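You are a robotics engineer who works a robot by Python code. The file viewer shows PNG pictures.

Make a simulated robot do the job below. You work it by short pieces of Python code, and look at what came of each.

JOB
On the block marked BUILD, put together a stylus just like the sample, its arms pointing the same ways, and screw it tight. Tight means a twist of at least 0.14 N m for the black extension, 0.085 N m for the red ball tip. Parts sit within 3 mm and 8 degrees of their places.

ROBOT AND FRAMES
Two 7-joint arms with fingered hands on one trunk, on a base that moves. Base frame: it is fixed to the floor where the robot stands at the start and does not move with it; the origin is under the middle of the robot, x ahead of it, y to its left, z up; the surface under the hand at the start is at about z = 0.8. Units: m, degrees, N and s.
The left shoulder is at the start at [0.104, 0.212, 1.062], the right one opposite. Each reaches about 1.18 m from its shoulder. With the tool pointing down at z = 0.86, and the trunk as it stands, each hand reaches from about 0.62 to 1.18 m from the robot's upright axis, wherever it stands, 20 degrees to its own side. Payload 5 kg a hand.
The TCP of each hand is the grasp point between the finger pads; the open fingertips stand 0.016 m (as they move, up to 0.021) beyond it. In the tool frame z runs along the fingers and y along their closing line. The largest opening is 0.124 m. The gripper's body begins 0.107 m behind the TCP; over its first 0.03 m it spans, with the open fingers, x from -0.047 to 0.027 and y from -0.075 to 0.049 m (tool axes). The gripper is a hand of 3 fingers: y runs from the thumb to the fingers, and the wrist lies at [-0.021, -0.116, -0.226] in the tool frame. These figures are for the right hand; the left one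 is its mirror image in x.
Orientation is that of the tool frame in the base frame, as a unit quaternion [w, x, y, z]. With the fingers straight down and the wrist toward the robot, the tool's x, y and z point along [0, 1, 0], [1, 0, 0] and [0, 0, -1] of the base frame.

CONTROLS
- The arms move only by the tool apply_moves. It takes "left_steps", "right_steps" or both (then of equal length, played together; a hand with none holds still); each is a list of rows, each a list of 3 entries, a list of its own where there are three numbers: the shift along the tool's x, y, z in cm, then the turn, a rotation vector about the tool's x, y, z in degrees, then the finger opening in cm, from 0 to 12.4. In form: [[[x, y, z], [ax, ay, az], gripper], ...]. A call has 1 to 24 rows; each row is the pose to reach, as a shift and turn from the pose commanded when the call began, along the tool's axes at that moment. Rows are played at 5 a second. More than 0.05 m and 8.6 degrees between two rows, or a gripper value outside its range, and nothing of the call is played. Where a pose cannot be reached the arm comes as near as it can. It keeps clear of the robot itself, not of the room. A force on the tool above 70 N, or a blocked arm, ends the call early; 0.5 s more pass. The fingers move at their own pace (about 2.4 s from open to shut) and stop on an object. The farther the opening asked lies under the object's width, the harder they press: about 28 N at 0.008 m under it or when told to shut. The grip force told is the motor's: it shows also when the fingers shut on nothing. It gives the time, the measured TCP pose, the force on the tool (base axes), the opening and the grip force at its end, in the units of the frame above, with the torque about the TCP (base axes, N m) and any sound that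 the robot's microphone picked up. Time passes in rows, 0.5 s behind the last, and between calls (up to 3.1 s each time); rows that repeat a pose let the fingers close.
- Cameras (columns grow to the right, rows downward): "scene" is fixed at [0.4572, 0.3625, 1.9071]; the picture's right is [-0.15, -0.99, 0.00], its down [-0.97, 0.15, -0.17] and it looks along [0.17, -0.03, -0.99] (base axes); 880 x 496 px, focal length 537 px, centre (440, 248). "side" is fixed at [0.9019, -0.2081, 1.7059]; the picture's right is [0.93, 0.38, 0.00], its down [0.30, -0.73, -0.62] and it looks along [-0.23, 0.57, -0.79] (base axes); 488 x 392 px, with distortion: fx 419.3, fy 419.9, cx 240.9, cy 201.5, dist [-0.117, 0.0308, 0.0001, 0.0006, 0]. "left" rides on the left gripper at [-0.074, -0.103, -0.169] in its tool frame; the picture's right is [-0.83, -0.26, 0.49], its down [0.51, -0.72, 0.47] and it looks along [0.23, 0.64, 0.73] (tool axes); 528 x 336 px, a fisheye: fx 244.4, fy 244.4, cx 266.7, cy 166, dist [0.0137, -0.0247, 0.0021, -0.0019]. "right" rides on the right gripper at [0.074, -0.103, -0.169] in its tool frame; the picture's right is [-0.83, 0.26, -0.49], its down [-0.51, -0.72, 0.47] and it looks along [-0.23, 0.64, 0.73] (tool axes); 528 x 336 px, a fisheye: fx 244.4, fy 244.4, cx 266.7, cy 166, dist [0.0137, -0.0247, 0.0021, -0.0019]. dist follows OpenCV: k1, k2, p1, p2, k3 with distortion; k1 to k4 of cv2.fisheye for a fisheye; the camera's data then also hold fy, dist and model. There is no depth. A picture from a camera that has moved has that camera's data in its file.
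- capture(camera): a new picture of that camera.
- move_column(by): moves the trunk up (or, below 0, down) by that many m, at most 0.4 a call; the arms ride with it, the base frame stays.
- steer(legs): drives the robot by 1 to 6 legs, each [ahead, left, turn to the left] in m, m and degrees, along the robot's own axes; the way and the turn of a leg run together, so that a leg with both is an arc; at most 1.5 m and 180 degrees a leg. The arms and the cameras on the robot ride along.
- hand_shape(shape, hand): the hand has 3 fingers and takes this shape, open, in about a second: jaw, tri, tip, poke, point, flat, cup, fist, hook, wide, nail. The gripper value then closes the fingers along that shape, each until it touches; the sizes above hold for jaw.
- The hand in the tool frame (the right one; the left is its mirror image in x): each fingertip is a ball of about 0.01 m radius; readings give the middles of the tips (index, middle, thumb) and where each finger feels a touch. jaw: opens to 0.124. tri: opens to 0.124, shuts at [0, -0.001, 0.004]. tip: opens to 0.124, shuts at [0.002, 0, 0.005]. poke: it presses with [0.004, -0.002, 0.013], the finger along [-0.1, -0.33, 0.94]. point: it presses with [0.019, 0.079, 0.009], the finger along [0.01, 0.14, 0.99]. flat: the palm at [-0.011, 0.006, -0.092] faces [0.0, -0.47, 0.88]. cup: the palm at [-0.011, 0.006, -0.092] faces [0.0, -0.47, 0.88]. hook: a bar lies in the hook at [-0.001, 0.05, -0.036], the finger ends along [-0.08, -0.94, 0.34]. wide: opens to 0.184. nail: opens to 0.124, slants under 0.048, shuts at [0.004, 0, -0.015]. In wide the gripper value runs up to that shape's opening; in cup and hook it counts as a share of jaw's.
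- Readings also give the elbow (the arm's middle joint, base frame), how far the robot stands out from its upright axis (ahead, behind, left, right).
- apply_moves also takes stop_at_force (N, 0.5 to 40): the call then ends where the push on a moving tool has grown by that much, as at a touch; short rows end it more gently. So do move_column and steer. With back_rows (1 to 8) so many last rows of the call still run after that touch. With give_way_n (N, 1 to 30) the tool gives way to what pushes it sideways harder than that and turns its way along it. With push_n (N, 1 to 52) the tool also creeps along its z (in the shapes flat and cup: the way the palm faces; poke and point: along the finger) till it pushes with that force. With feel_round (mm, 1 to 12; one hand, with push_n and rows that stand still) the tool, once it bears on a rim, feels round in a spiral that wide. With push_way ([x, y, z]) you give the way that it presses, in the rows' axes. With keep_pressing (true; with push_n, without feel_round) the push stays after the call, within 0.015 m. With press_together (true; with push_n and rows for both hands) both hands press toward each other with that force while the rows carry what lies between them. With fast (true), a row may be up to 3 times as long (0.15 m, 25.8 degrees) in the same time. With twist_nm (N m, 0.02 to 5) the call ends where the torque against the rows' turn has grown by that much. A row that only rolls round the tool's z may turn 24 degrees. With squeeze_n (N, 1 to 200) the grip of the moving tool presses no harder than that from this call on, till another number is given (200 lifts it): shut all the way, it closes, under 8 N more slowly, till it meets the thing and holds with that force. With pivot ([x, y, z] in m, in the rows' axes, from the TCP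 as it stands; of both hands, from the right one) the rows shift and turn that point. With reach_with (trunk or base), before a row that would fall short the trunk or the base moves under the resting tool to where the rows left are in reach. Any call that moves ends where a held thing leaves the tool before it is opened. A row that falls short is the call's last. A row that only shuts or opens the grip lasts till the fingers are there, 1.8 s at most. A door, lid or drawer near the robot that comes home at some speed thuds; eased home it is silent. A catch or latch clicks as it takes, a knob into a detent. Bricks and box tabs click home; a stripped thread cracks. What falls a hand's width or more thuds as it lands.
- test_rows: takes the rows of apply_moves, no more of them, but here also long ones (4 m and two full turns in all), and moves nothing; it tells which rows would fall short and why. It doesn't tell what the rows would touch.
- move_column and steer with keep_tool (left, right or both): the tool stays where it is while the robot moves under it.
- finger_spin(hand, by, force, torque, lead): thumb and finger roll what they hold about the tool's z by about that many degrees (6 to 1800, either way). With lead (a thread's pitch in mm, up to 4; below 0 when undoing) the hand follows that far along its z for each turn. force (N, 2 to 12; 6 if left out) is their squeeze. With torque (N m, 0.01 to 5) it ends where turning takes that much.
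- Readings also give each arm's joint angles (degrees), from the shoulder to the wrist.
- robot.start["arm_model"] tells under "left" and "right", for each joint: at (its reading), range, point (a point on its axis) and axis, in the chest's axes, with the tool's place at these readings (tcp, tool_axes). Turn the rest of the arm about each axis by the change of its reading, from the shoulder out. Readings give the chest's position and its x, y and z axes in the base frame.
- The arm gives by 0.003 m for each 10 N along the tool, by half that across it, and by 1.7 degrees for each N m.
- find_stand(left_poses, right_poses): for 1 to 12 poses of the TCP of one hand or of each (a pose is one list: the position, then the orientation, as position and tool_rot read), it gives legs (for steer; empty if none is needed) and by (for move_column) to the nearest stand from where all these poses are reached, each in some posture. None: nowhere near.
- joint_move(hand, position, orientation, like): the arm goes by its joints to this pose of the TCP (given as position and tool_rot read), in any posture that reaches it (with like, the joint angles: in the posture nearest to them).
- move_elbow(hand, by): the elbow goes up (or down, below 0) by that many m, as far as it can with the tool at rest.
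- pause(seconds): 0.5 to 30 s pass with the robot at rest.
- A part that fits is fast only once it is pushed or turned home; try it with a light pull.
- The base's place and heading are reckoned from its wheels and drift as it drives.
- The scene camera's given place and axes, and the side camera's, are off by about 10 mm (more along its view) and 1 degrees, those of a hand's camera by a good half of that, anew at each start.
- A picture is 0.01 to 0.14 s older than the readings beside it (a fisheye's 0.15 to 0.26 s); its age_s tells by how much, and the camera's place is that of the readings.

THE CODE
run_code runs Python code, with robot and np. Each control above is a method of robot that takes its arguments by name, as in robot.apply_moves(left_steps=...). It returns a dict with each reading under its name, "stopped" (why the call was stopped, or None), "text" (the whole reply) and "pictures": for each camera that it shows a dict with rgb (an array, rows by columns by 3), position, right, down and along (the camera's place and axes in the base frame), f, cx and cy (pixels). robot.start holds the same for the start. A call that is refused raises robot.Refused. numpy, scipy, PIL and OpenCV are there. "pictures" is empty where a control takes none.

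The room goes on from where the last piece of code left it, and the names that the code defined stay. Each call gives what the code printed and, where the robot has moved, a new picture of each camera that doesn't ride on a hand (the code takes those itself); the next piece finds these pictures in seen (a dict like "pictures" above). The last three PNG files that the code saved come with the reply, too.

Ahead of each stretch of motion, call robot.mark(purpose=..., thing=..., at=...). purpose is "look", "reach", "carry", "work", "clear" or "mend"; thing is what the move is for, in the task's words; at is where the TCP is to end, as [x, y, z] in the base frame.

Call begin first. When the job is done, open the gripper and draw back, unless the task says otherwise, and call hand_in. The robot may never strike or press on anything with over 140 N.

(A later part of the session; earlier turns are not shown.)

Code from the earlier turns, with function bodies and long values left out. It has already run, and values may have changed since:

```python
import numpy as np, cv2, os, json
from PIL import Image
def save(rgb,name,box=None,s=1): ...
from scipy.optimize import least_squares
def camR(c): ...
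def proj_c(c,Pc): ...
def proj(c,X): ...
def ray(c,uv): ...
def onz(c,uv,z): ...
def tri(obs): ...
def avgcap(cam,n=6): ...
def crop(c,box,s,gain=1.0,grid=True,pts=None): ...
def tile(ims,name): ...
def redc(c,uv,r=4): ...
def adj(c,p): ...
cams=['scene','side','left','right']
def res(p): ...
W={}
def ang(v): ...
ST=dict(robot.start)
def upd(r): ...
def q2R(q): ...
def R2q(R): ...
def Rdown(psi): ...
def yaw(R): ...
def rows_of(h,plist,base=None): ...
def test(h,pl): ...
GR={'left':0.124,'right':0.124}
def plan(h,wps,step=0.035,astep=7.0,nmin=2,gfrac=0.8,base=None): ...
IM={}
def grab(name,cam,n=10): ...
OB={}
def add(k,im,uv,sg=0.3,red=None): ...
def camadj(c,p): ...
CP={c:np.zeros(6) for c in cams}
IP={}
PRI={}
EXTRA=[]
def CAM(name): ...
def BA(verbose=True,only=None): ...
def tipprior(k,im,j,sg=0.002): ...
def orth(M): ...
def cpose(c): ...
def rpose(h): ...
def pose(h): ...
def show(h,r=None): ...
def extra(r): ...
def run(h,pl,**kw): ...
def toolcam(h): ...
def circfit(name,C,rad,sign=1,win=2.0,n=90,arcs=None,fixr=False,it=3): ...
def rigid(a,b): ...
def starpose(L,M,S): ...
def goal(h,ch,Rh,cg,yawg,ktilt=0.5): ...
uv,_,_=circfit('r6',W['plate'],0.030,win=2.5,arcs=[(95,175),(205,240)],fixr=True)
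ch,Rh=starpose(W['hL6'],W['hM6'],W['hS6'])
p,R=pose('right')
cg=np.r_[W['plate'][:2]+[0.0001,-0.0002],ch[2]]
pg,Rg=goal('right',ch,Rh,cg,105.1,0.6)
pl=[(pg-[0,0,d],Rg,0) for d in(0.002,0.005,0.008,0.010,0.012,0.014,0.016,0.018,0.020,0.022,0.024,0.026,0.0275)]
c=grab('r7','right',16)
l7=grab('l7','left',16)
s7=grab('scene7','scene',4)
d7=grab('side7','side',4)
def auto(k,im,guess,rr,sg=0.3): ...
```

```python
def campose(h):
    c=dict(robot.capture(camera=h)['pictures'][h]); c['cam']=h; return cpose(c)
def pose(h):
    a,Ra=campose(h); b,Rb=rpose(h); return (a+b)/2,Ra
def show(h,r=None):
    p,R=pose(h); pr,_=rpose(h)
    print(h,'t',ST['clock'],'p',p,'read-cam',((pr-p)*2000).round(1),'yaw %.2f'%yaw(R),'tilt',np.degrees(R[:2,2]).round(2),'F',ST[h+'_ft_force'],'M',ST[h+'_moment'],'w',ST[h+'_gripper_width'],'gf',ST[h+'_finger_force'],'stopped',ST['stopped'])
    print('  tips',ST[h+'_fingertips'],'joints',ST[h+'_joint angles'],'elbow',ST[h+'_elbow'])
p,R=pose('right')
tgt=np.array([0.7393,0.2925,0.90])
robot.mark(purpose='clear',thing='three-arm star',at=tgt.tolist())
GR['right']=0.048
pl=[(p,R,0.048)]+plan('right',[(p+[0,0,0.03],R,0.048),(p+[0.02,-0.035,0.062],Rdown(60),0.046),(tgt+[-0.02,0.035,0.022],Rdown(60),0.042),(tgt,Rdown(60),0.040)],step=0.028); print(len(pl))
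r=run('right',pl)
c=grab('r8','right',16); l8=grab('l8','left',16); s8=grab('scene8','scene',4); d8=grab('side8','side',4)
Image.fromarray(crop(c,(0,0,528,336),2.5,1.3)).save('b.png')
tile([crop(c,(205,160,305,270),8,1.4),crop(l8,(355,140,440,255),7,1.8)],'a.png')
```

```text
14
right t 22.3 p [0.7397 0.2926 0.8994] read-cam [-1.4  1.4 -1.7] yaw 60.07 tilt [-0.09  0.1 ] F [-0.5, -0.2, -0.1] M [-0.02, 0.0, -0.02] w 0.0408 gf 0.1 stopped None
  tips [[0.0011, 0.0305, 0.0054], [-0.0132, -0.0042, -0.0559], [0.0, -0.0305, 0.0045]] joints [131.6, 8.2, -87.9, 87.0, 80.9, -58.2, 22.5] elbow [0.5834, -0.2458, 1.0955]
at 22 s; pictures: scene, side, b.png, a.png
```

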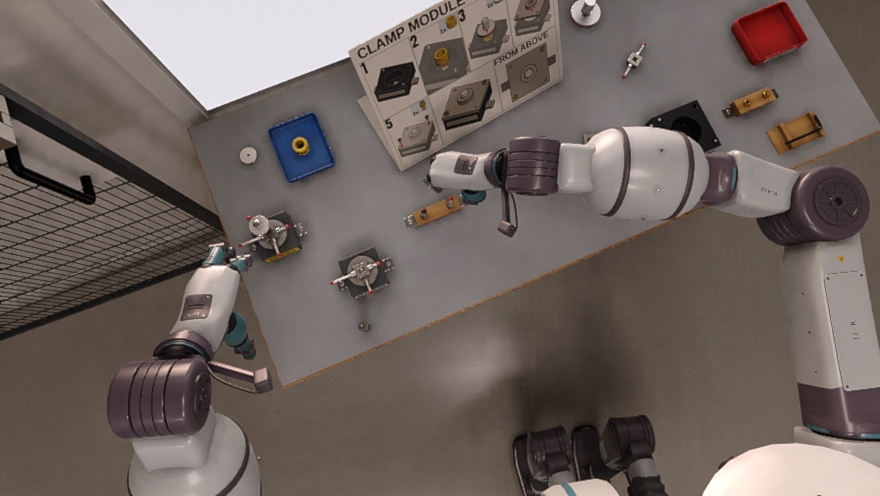

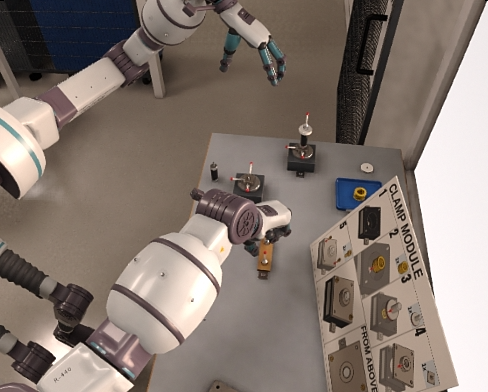

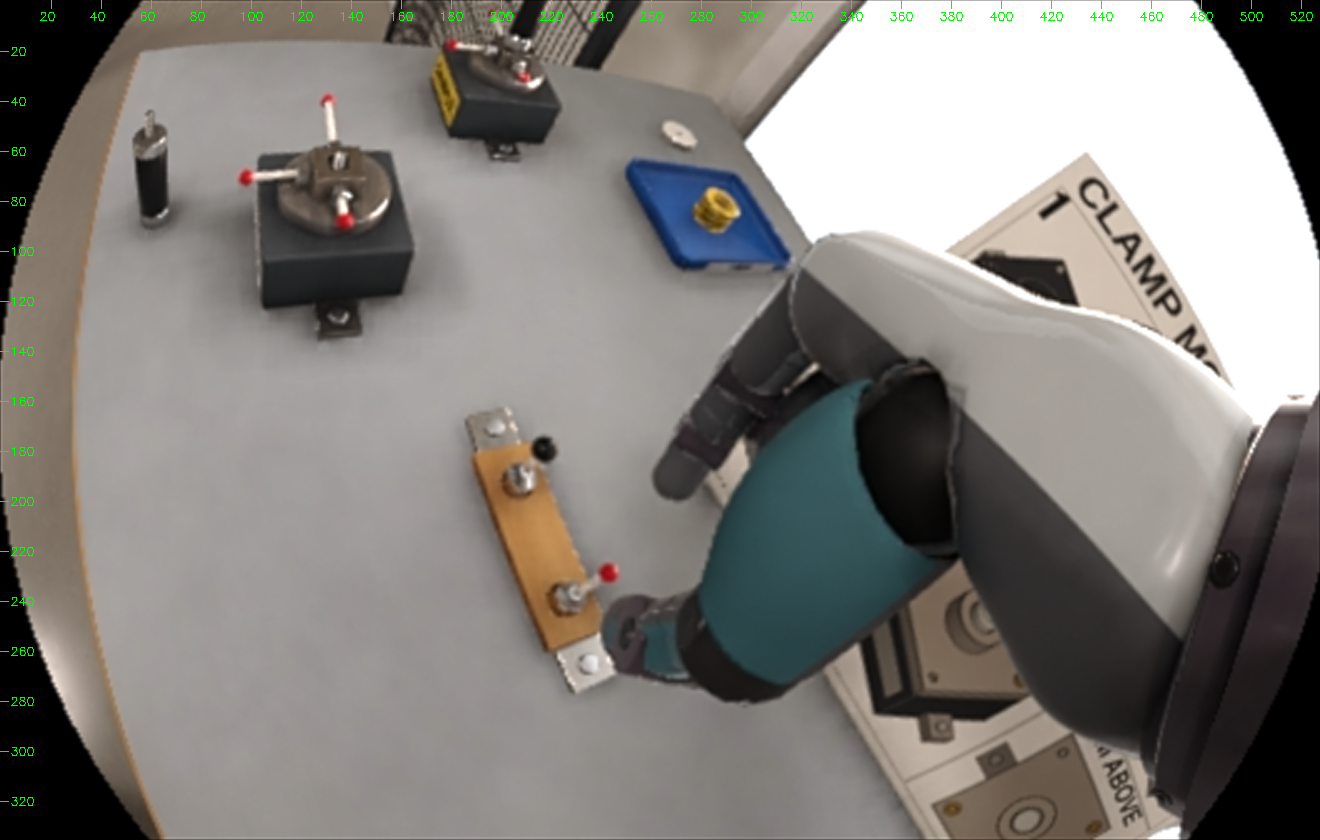

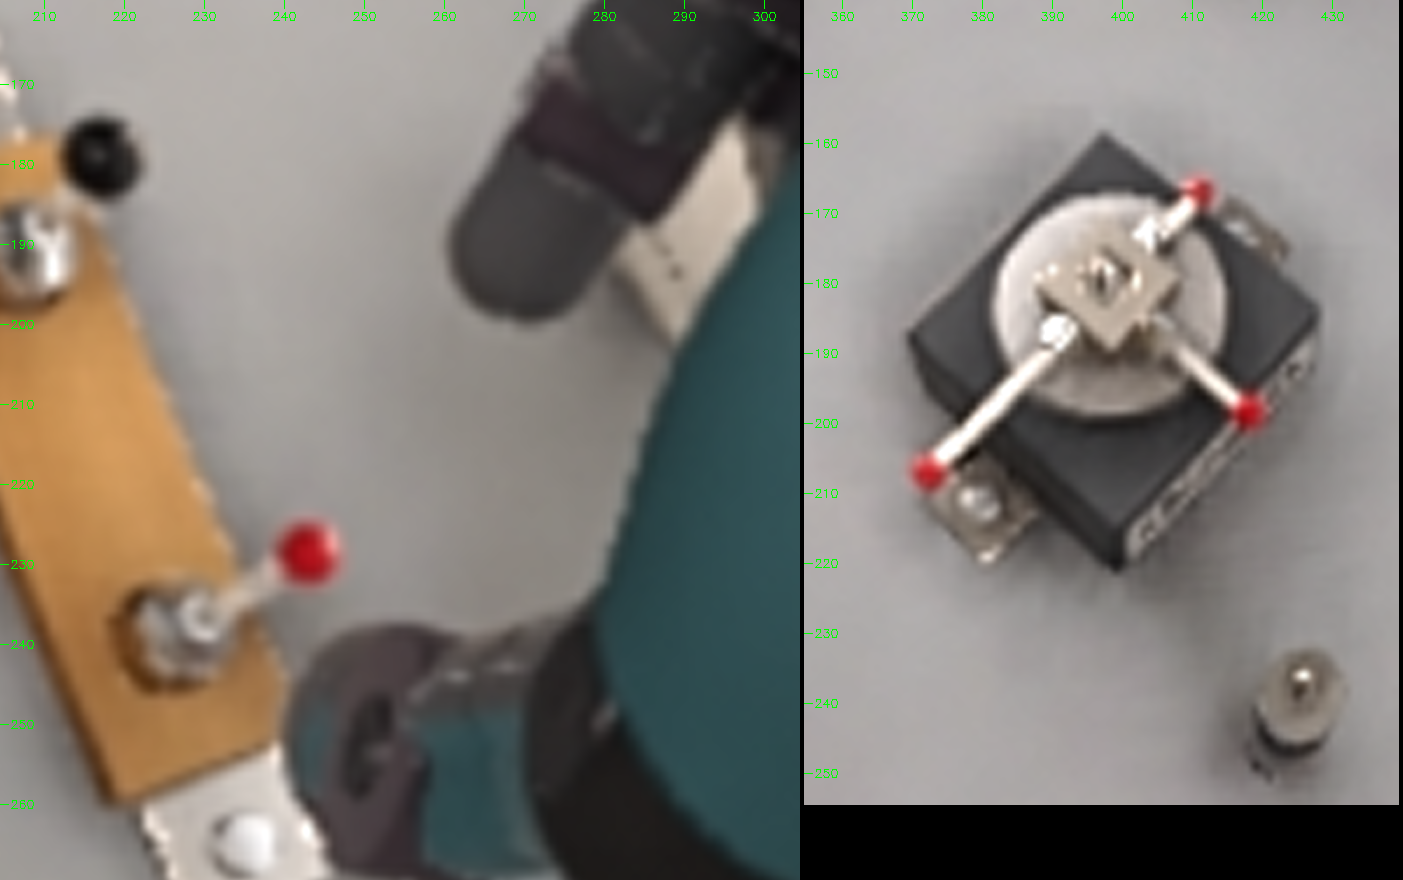

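```python
def grp(i):
    c=IM[i]
    for j in IM:
        if IM[j]['cam']==c['cam'] and np.linalg.norm(IM[j]['position']-c['position'])<0.0004 and np.linalg.norm(IM[j]['along']-c['along'])<0.0006: return j
def CAM(name):
    g=grp(name); c=IM[g]; return camadj(c,CP[c['cam']]+IP.get(g,0))
from scipy.sparse import lil_matrix
def BA(verbose=True,only=None):
    keys=[k for k in OB if len(OB[k])>=2 or k in PRI]
    ims=sorted({i for k in keys for i in OB[k]}); G={i:grp(i) for i in ims}; him=sorted({G[i] for i in ims if IM[i]['cam'] in('left','right')})
    X0=[]
    for k in keys:
        X0.append(W[k] if k in W else (PRI[k][0] if k in PRI else tri([(CAM(i),o[0]) for i,o in OB[k].items()])[0]))
    by={}
    for j,k in enumerate(keys):
        for i,o in OB[k].items(): by.setdefault(G[i],[]).append((j,o))
    by={i:([j for j,o in v],np.array([o[0] for j,o in v]),np.array([o[1] for j,o in v])[:,None]) for i,v in by.items()}
    nb=24+6*len(him); RC={i:camR(IM[i]) for i in by}
    def res(p):
        X=p[nb:].reshape(-1,3); r=[]
        for i,(idx,uv,sg) in by.items():
            c=IM[i]; q=p[6*cams.index(c['cam']):][:6]
            if i in him: q=q+p[24+6*him.index(i):][:6]
            R=RC[i]@cv2.Rodrigues(q[3:6])[0]; pos=c['position']+RC[i]@q[:3]
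            r.append(((proj_c(c,(X[idx]-pos)@R)-uv)/sg).ravel())
        for i,c in enumerate(cams):
            s=1 if i<2 else 0.6
            r.append(p[6*i:6*i+3]/(0.007*s)); r.append(p[6*i+3:6*i+6]/(np.radians(0.9)*s))
        for i in range(len(him)):
            q=p[24+6*i:30+6*i]; r.append(q[:3]/0.0007); r.append(q[3:]/np.radians(0.15))
        for j,k in enumerate(keys):
            if k in PRI: r.append((X[j]-PRI[k][0])/PRI[k][1])
        D=dict(zip(keys,X))
        for f in EXTRA: r.append(np.atleast_1d(f(D)))
        return np.concatenate(r)
    x0=np.r_[np.concatenate([CP[c] for c in cams]),np.concatenate([IP.get(i,np.zeros(6)) for i in him]),np.ravel(X0)]
    o=least_squares(res,x0,loss='soft_l1',f_scale=1.5,x_scale='jac',max_nfev=25,ftol=1e-5)
    sd=np.sqrt(np.diag(np.linalg.pinv(o.jac.T@o.jac)))
    for i,c in enumerate(cams):
        CP[c]=o.x[6*i:6*i+6]
        if verbose: print(c,(CP[c][:3]*1000).round(1),np.degrees(CP[c][3:]).round(2),'sd',(sd[6*i:6*i+3]*1000).round(1))
    IP.clear()
    for i,n in enumerate(him): IP[n]=o.x[24+6*i:30+6*i]
    for j,k in enumerate(keys): W[k]=o.x[nb+3*j:nb+3*j+3]
    for j,k in enumerate(keys):
        if verbose and (only is None or k in only): print(k,W[k],'sd',(sd[nb+3*j:nb+3*j+3]*1000).round(1),{i:(proj(CAM(i),W[k])[0]-ob[0]).round(1).tolist() for i,ob in OB[k].items() if np.abs(proj(CAM(i),W[k])[0]-ob[0]).max()>0.45})
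    print('cost %.1f'%o.cost,len(o.fun)-len(o.x))
for k in('hL7','hM7','hS7'): del OB[k]
G0={'bL':np.array([0.602,0.550,0.8547]),'bM':np.array([0.573,0.4765,0.8547]),'bS':np.array([0.6278,0.455,0.8547])}
for k in G0:
    for im,rr in(('r8',4.5),('l8',3.5),('scene8',3.2),('side8',3)): print(k,im,auto(k,im,G0[k],rr,0.25).round(1),end='; ')
print()
for k,rr in(('tipB',6),('saM',3.5),('saS',3.5)): print(auto(k,'r8',W[k],rr,0.3).round(1))
add('blkB','r8',(217.0,179.2),0.3)
uv,_,_=circfit('r8',W['disc'],0.018); add('disc','r8',uv,0.4)
EXTRA.append(rigid(['stL','stM','stS'],['bL','bM','bS']))
EXTRA.append(lambda D: np.r_[(D['bL'][2]-D['bM'][2])/0.0002,(D['bS'][2]-D['bM'][2])/0.0002,(D['bM'][2]-D['saM'][2])/0.0004,(D['bM'][2]-D['plate'][2]-0.006)/0.0005,((D['bS']+(D['bL']-D['bS'])*35.4/98.6-D['plate'])[:2])/0.0004])
BA(only=['plate','studT','bL','bM','bS','extT','extS','tipB','disc','saT','saD','saM'])
print({k:(v[:3]*1000).round(1).tolist() for k,v in IP.items()})
tile([crop(IM['r8'],(45,35,80,100),13,1.5,pts=proj(CAM('r8'),np.array([W['extT'],W['extS'],np.r_[W['extT'][:2],0.8005]]))),crop(IM['r8'],(92,32,170,110),11,1.5,pts=proj(CAM('r8'),np.array([W['plate'],W['studT']])))],'a.png')
```

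```text
bL r8 [ 1.4 -1.3]; bL l8 [-0.1  0.2]; bL scene8 [-0.2  0.1]; bL side8 [-0.3 -0.6]; bM r8 [ 1.  -0.7]; bM l8 [ 0. -0.]; bM scene8 [-0.1  0.2]; bM side8 [-0.1 -0.5]; bS r8 [ 1.5 -0.7]; bS l8 [-0.1 -0.1]; bS scene8 [ 0.2 -0.1]; bS side8 [ 0.  -0.4]; 
[1.8 1.6]
[1.4 0.2]
[ 1.4 -0. ]
r8 centre [0.9092 0.7058 0.807 ] r 0.0183 n 90 mad 0.59 uv [271.36  53.01]
scene [-11.1   3.   -8. ] [ 0.36  0.87 -0.96] sd [3.8 4.2 2.6]
side [-1.3 -1.7 -0.1] [ 0.34 -1.05  0.1 ] sd [3.8 4.5 2.6]
left [ 2.  -2.8 -3. ] [-0.16 -0.43 -0.45] sd [1.8 1.9 1.9]
right [ 1.6 -0.7  3.2] [-0.63  1.23 -0.03] sd [1.2 1.2 1.2]
tipB [0.7385 0.2928 0.856 ] sd [1.  1.  0.9] {}
disc [0.9069 0.7072 0.8061] sd [1.8 1.7 1.6] {}
saT [0.7174 0.6611 0.9838] sd [1.5 1.4 1.3] {}
saM [0.6713 0.6488 0.856 ] sd [1.5 1.4 1.2] {}
plate [0.618  0.4893 0.849 ] sd [1.3 1.2 1.2] {'side0': [-0.0, -0.5]}
extT [0.508  0.5005 0.8579] sd [1.4 1.4 1.9] {'scene0': [-0.6, -0.0]}
saD [0.7173 0.6614 0.929 ] sd [1.8 1.7 2.2] {}
studT [0.6178 0.4889 0.8686] sd [1.4 1.4 1.6] {}
extS [0.5089 0.5006 0.8717] sd [1.5 1.5 2.4] {}
bL [0.6011 0.5506 0.8559] sd [1.4 1.3 1.2] {}
bM [0.5723 0.477  0.8558] sd [1.3 1.2 1.2] {}
bS [0.6274 0.4553 0.8559] sd [1.2 1.2 1.2] {}
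cost 48.4 217
{'left0': [0.1, -0.1, -0.1], 'r1': [0.0, -0.2, 0.2], 'r2': [0.2, -0.0, 0.1], 'r3': [-0.2, 0.5, -0.3], 'r5': [0.0, -0.0, 0.6], 'r6': [0.8, 0.3, -0.8], 'r8': [-1.2, -0.6, 0.4], 'right0': [0.1, 0.1, -0.1]}
at 22 s; pictures: a.png
```

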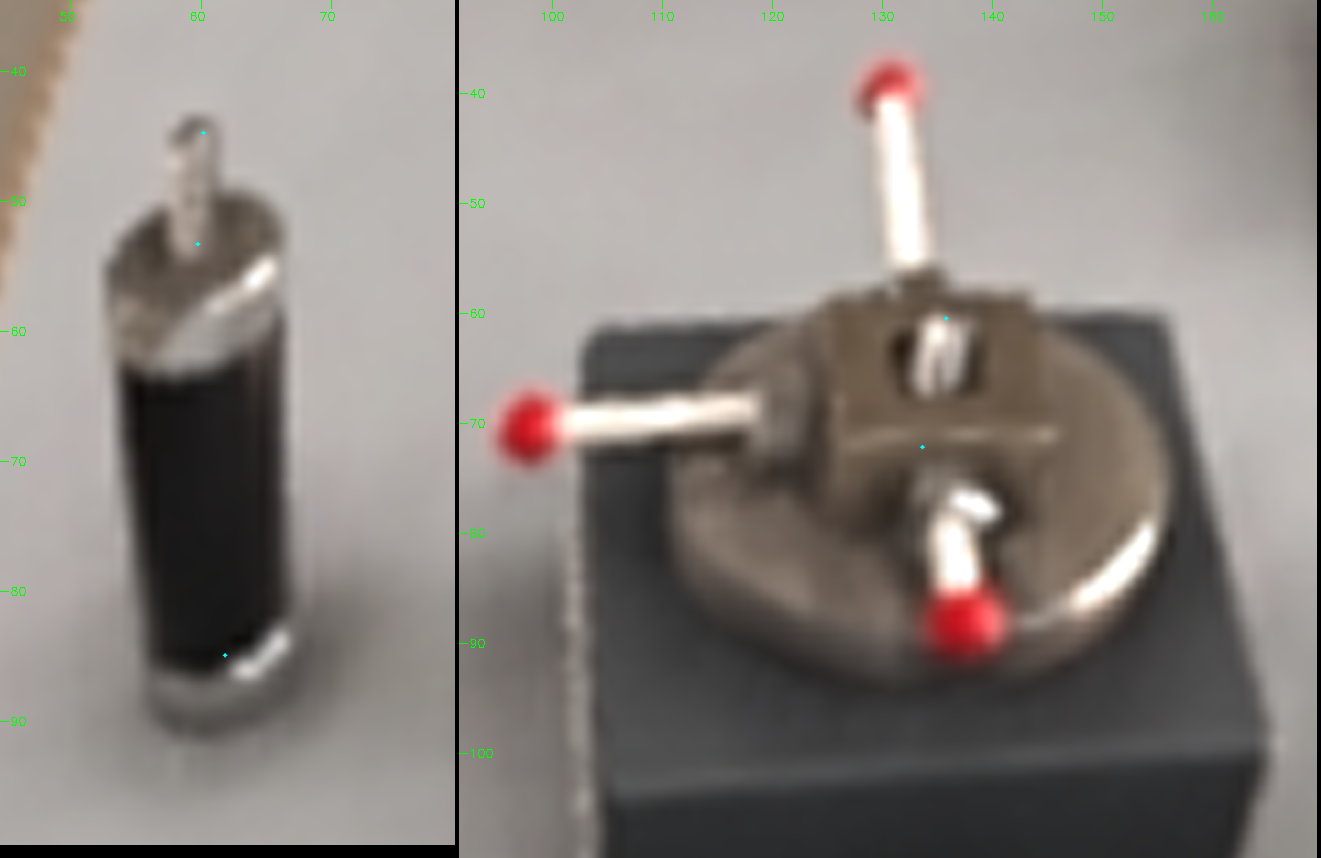

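```python
add('extT','r8',(59.4,54.4),0.5); add('extS','r8',(59.6,44.6),0.5); add('studT','r8',(135.3,61.2),0.6)
print('cage floor line',[onz(CAM('scene0'),uv,0.0).round(3) for uv in((222,240),(0,340))])
Rl=Rdown(-20); tgt=np.r_[W['extT'][:2],0.897]
test('left',[(tgt,Rl,0.045),(np.r_[tgt[:2],0.845],Rl,0.045),([0.618,0.489,0.94],Rl,0.02),([0.618,0.489,0.90],Rl,0.02)])
robot.mark(purpose='reach',thing='black extension',at=[float(tgt[0]),float(tgt[1]),0.847])
r=upd(robot.hand_shape(shape='tip',hand='left')); GR['left']=0.119
pl=plan('left',[(tgt+[0.006,0.022,0.06],Rdown(-17),0.06),(tgt,Rl,0.045)],step=0.026); print(len(pl))
r=run('left',pl)
c=grab('l9','left',20); r9=grab('r9','right',12); s9=grab('scene9','scene',4); d9=grab('side9','side',4)
p,R=pose('left'); tp=p+c['tips']@R.T
Image.fromarray(crop(c,(0,0,528,336),2.5,1.6)).save('b.png')
tile([crop(c,(230,165,330,275),8,1.8,pts=proj(CAM('l9'),np.vstack([tp,W['extT'],W['extS']]))),crop(r9,(25,0,105,100),8,1.5,pts=proj(CAM('r9'),tp))],'a.png')
```

```text
cage floor line [array([0.926, 1.066, 0.   ]), array([0.678, 1.847, 0.   ])]
every row is in reach
left fingertips at the last pose, as now bent (base frame): [[0.682, 0.457, 0.895], [0.69, 0.48, 0.894], [0.55, 0.514, 0.898]]
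12
left t 26.7 p [0.5086 0.5003 0.8968] read-cam [ 1.2 -0.7 -0.9] yaw -19.72 tilt [0.22 0.29] F [0.8, 1.0, -0.3] M [0.01, 0.0, 0.02] w 0.0448 gf 0.1 stopped None
  tips [[-0.0011, 0.0295, 0.0054], [0.013, -0.0038, -0.058], [-0.0002, -0.0322, 0.0035]] joints [29.3, 55.7, 43.8, 128.8, 79.2, -98.3, -1.6] elbow [0.097, 0.6208, 0.8119]
at 27 s; pictures: scene, side, b.png, a.png
```

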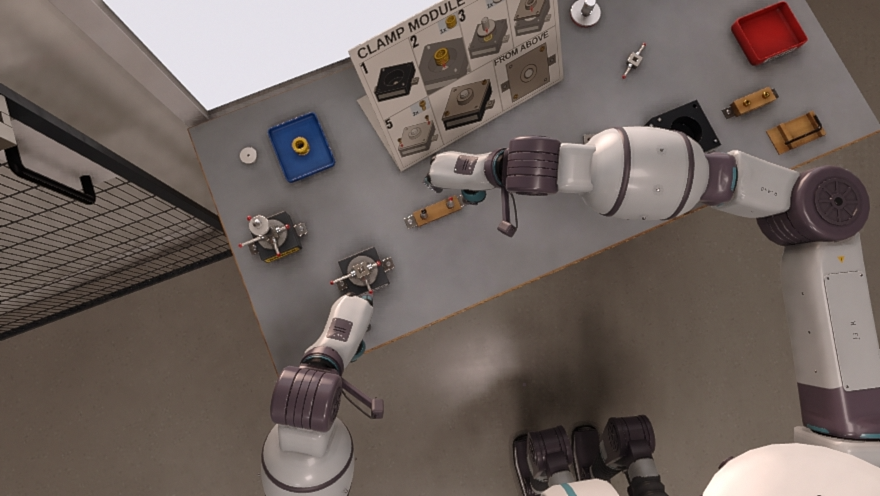

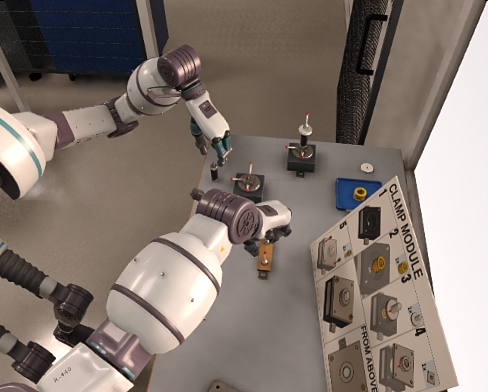

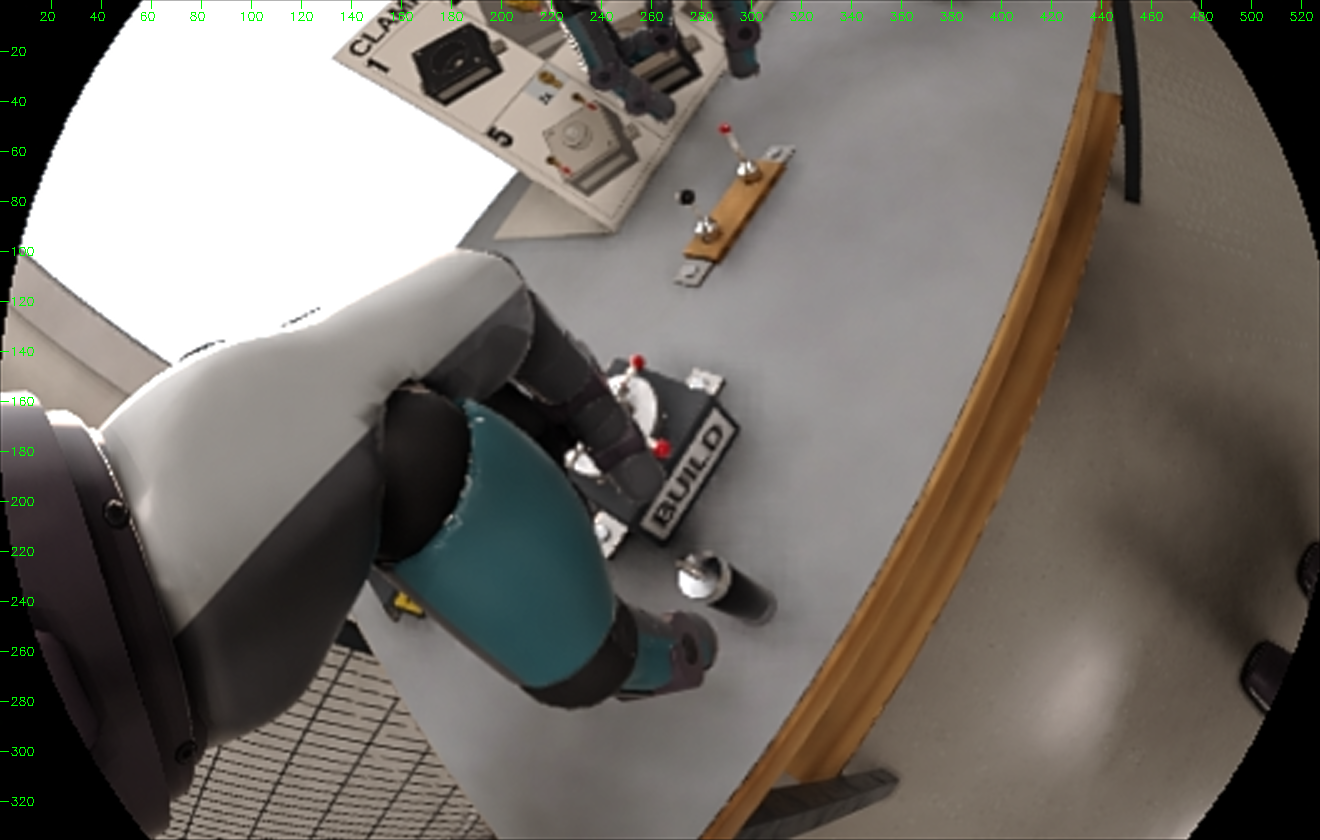

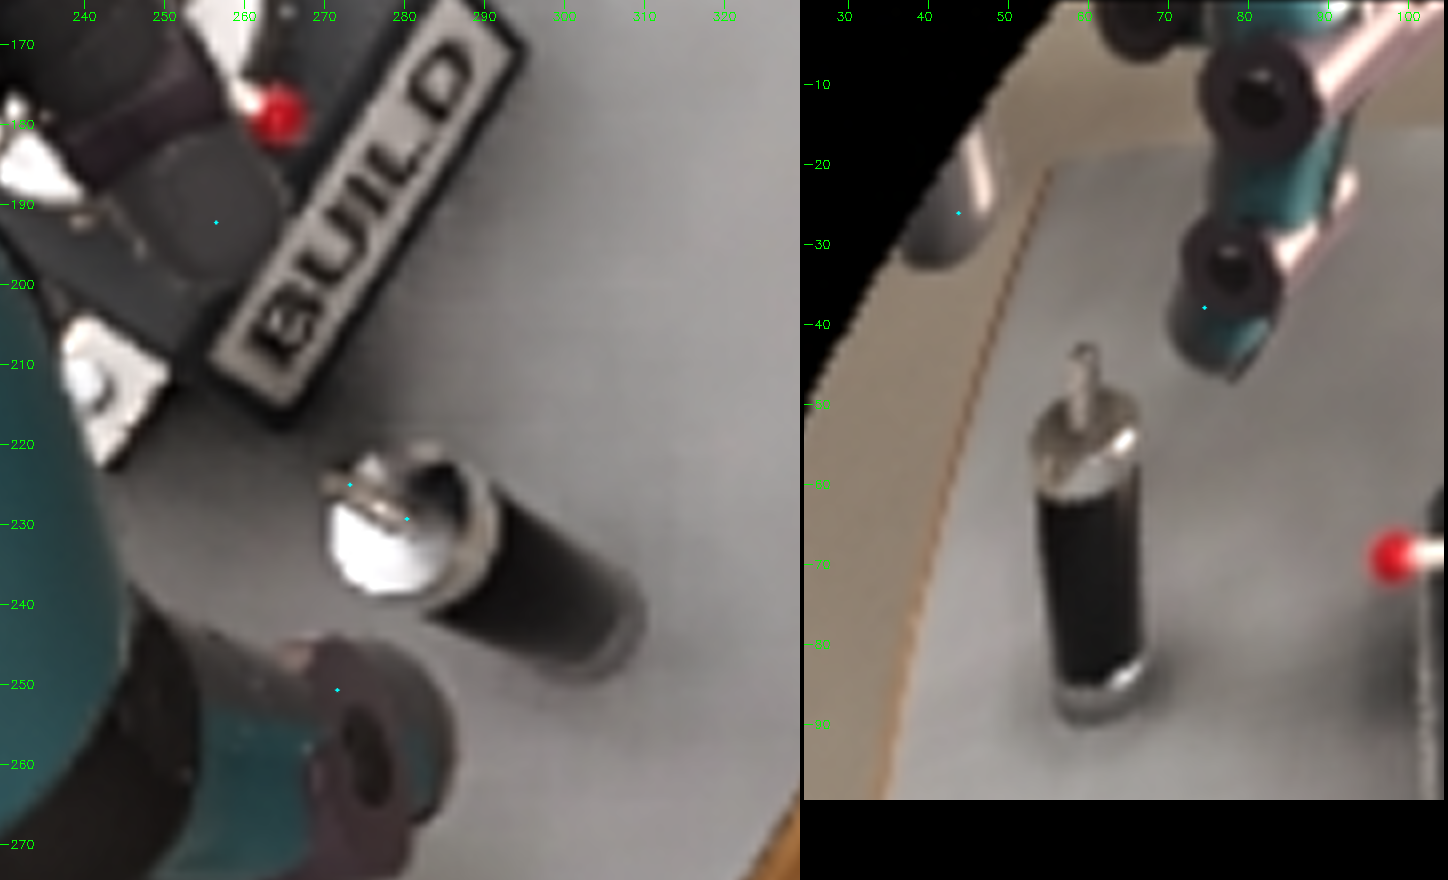

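```python
add('extT','l9',(279.7,229.5),0.5); add('extS','l9',(272.6,224.2),0.6)
for k,rr in(('bM',5),('bS',4.5),('tipB',3.5)): print(auto(k,'l9',W[k],rr,0.3).round(1))
add('blkB','l9',(274.0,78.6),0.5)
for k,rr in(('bM',4.5),('bS',4.5),('bL',4),('tipB',6),('saM',3.5),('saS',3.5)): print(auto(k,'r9',W[k],rr,0.3).round(1),end='')
add('lI9','l9',(256.0,191.0),0.6); add('lI9','r9',(76.0,39.5),0.8)
IM['l9']['tcp']=pose('left'); tipprior('lI9','l9',0,0.003)
BA(only=['plate','extT','extS','lI9'])
p,R=pose('left'); print('ext in tool',R.T@(W['extT']-p),'index',R.T@(W['lI9']-p))
g=np.r_[W['extT'][:2],0.847]-Rl@np.array([-0.001,0,0])
pl=plan('left',[(g,Rl,0.036)],step=0.014); print(len(pl))
r=run('left',pl,stop_at_force=4)
c=grab('l10','left',16); r10=grab('r10','right',12)
p,R=pose('left'); tp=p+c['tips']@R.T
tile([crop(c,(215,165,315,275),8,1.8,pts=proj(CAM('l10'),np.vstack([tp,W['extT'],W['extS']]))),crop(r10,(25,0,105,100),8,1.5,pts=proj(CAM('r10'),tp))],'a.png')
```

```text
[-0.7  0.5]
[-0.6  0.4]
[-0.4  0.9]
[ 1.2 -0.9][ 1.3 -1.1][ 1.6 -1.2][ 2.4 -0.1][ 1.3 -0.5][ 1.4 -0.7]scene [-9.5  3.8 -8.3] [ 0.41  0.8  -0.93] sd [3.6 4.1 2.3]
side [-2.  -1.3 -0.8] [ 0.36 -1.01  0.08] sd [3.7 4.5 2.5]
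left [ 2.8 -2.8 -3.9] [-0.04 -0.51 -0.42] sd [1.4 1.6 1.6]
right [ 1.3 -0.5  3.1] [-0.61  1.26  0.01] sd [1.1 1.1 1.1]
plate [0.6181 0.4892 0.8494] sd [1.1 1.  1.1] {'side0': [-0.0, -0.5], 'r1': [0.4, -0.5]}
extT [0.5082 0.5003 0.8576] sd [1.2 1.1 1.4] {'scene0': [-0.5, -0.0]}
extS [0.5088 0.4999 0.873 ] sd [1.2 1.2 1.4] {'left0': [0.7, -0.3]}
lI9 [0.5378 0.488  0.8906] sd [1.4 1.2 1.5] {'r9': [0.6, -0.9]}
cost 57.2 251
ext in tool [-0.0004 -0.0004  0.0391] index [-0.0018  0.0317  0.0063]
6
left t 29.3 p [0.5088 0.5017 0.8466] read-cam [-1.  -0.6  1.6] yaw -20.12 tilt [-0.13 -0.09] F [0.3, 0.5, -0.1] M [-0.02, -0.03, 0.03] w 0.0352 gf 0.2 stopped None
  tips [[-0.0012, 0.0268, 0.0054], [0.0131, -0.0042, -0.0564], [-0.0004, -0.0288, 0.0041]] joints [25.7, 51.3, 42.9, 128.9, 75.6, -95.8, -5.7] elbow [0.0753, 0.5984, 0.781]
at 29 s; pictures: scene, side, a.png
```

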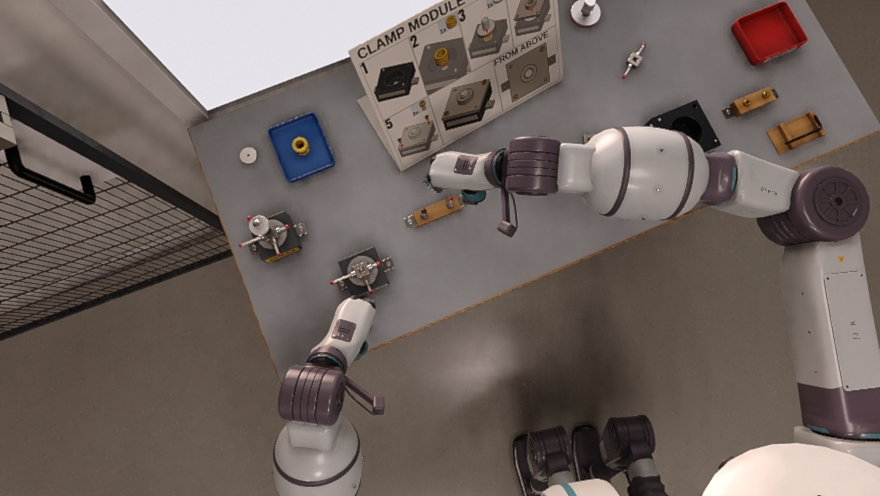

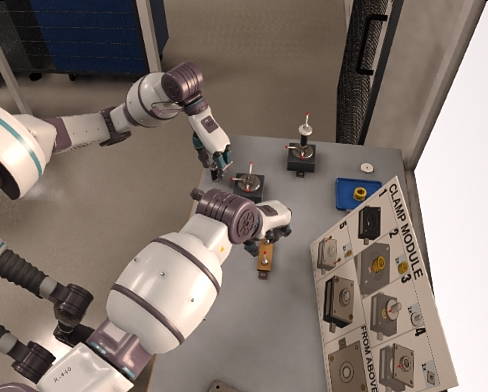

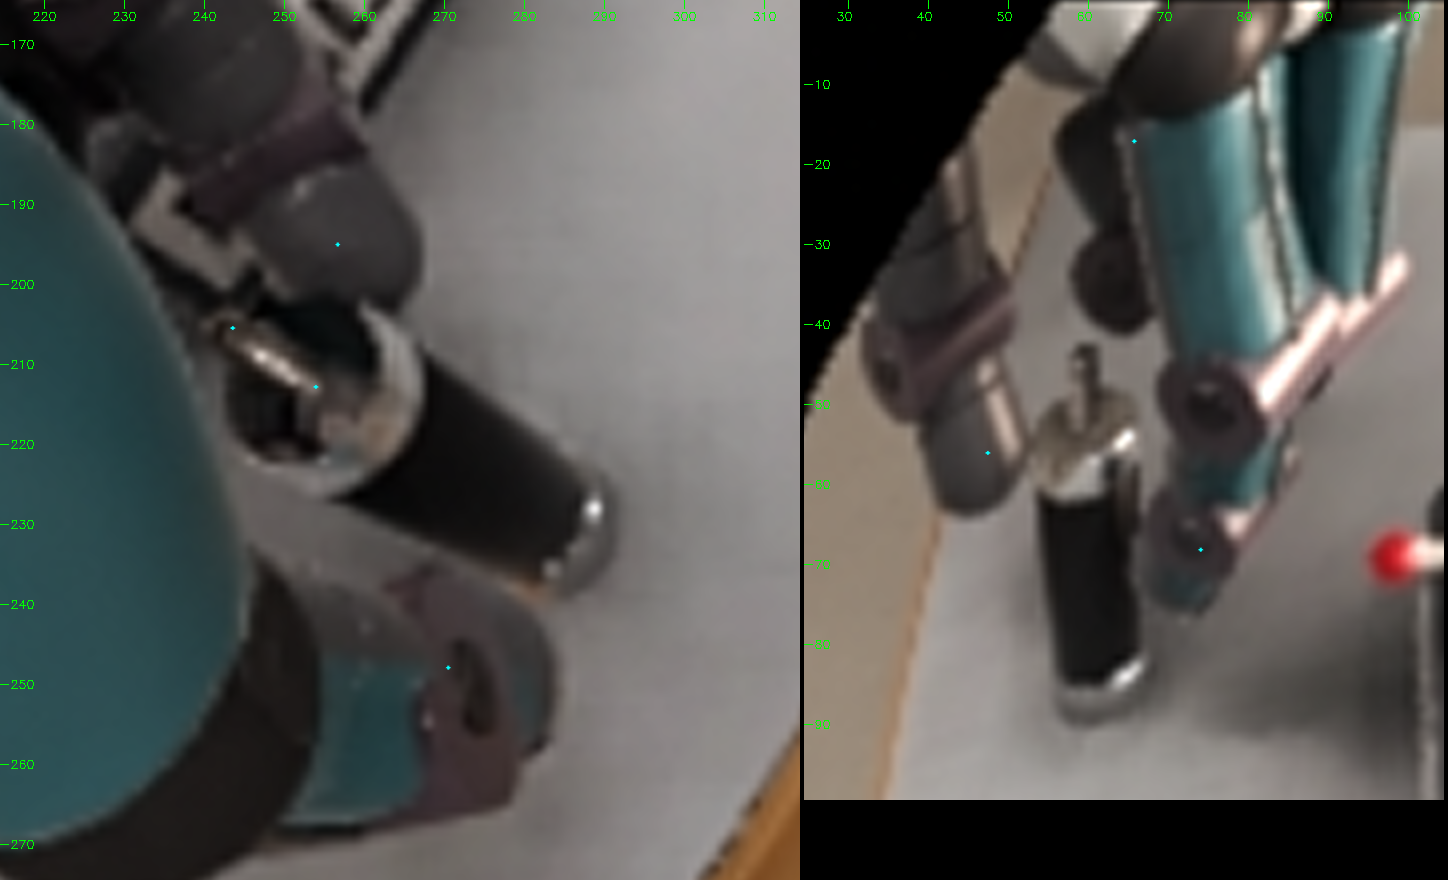

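```python
Z=[0,0,0]
r=upd(robot.apply_moves(left_steps=[[Z,Z,2.4],[Z,Z,0],[Z,Z,0]],squeeze_n=10)); GR['left']=0
show('left'); extra(r)
c=grab('l11','left',16); r11=grab('r11','right',12)
p,R=pose('left'); tp=p+c['tips']@R.T
tile([crop(c,(215,165,315,275),8,1.8,pts=proj(CAM('l11'),np.vstack([tp,W['extT'],W['extS']]))),crop(r11,(25,0,105,100),8,1.5,pts=proj(CAM('r11'),tp))],'a.png')
```

```text
left t 31.6 p [0.5088 0.5017 0.8468] read-cam [-0.9 -0.6  1.6] yaw -20.11 tilt [-0.11 -0.09] F [0.1, -0.1, 0.1] M [-0.02, 0.0, 0.0] w 0.0151 gf 10.0 stopped None
  tips [[-0.003, 0.018, 0.0058], [0.0135, -0.0049, -0.0651], [0.0003, -0.0167, 0.0033]] joints [25.7, 51.3, 42.9, 128.9, 75.6, -95.8, -5.7] elbow [0.0753, 0.5984, 0.781]
  > left_mean force: [-0.03, -0.13, 0.24]
  > left_touch: [[-0.0018, 0.0107, 0.0055], -, [-0.0007, -0.0079, 0.0031]]
  > right_mean force: [-0.17, -0.14, 0.06]
at 32 s; pictures: scene, side, a.png
```

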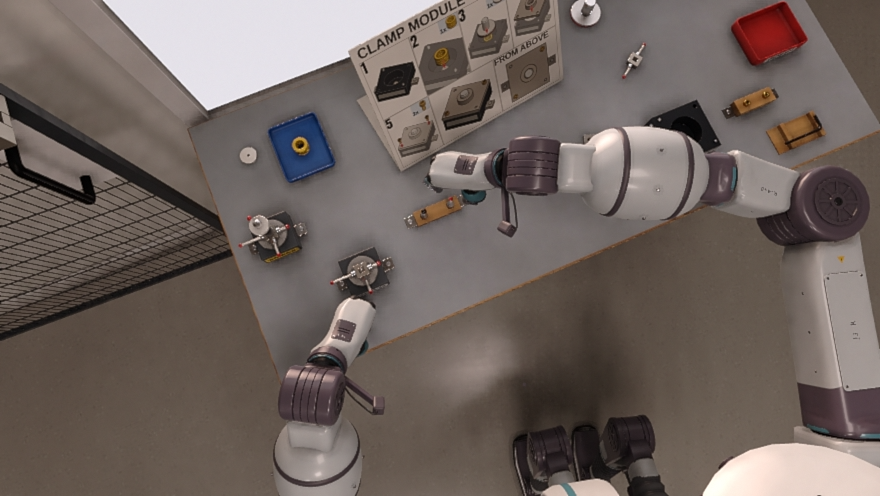

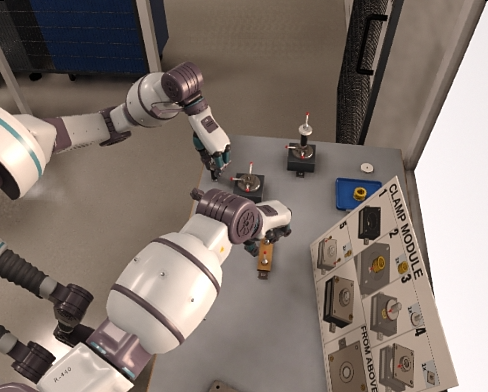

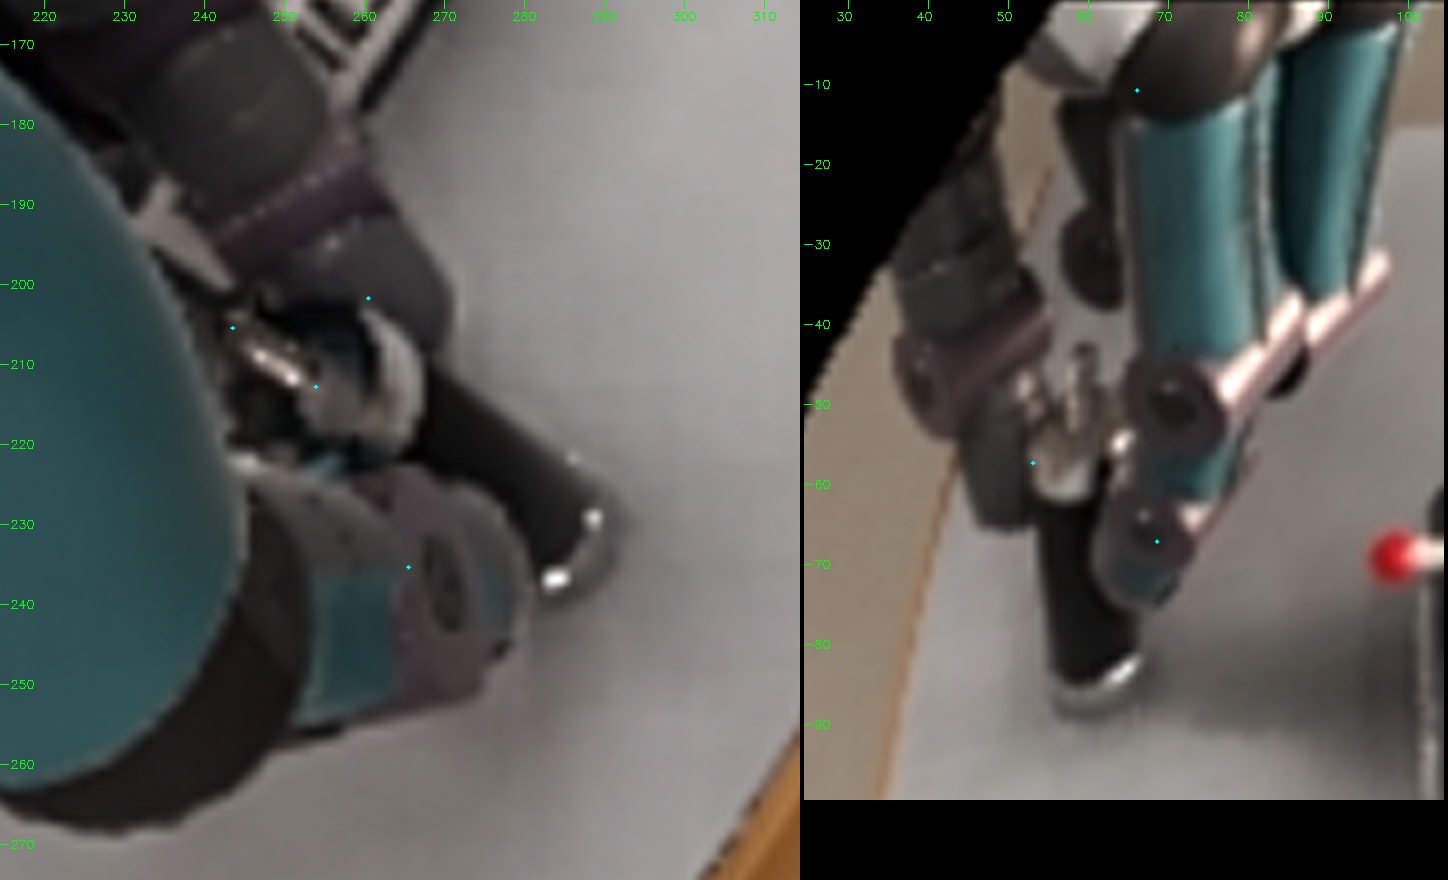

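```python
p,R=pose('left'); off=np.r_[(p-W['extT'])[:2],0]
tgt=np.r_[W['plate'][:2],0.9215]+off
robot.mark(purpose='carry',thing='black extension',at=[float(tgt[0]),float(tgt[1]),0.912])
pl=plan('left',[(p+[0,0,0.03],Rl,0),(p+[0.018,-0.002,0.078],Rl,0),(tgt+[-0.025,0.002,0.012],Rl,0),(tgt,Rl,0)],step=0.02); print(len(pl))
r=run('left',pl)
c=grab('l12','left',20); r12=grab('r12','right',16); s12=grab('scene12','scene',4); d12=grab('side12','side',4)
ax=np.array([np.r_[W['plate'][:2],z] for z in(0.8615,0.869,0.875,0.933,0.947)])
tile([crop(c,(225,170,345,290),7,1.8,pts=proj(CAM('l12'),ax)),crop(r12,(90,0,175,100),9,1.5,pts=proj(CAM('r12'),ax))],'a.png')
tile([crop(d12,(220,130,280,205),12,1.3,pts=proj(CAM('side12'),ax))],'b.png')
```

```text
12
left t 34.4 p [0.6177 0.4902 0.9213] read-cam [0.3 0.2 0.7] yaw -20.20 tilt [-0.28 -0.03] F [0.0, 0.8, 0.7] M [-0.03, -0.02, 0.02] w 0.0149 gf 10.2 stopped None
  tips [[-0.003, 0.018, 0.0058], [0.0125, -0.0034, -0.0707], [-0.0006, -0.0153, 0.0033]] joints [43.5, 71.3, 19.1, 117.2, 81.8, -84.0, 2.7] elbow [0.1544, 0.6683, 0.9251]
  > left_touch: [[-0.0023, 0.0109, 0.0052], -, [-0.0011, -0.008, 0.0031]]
at 34 s; pictures: scene, side, a.png, b.png
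```

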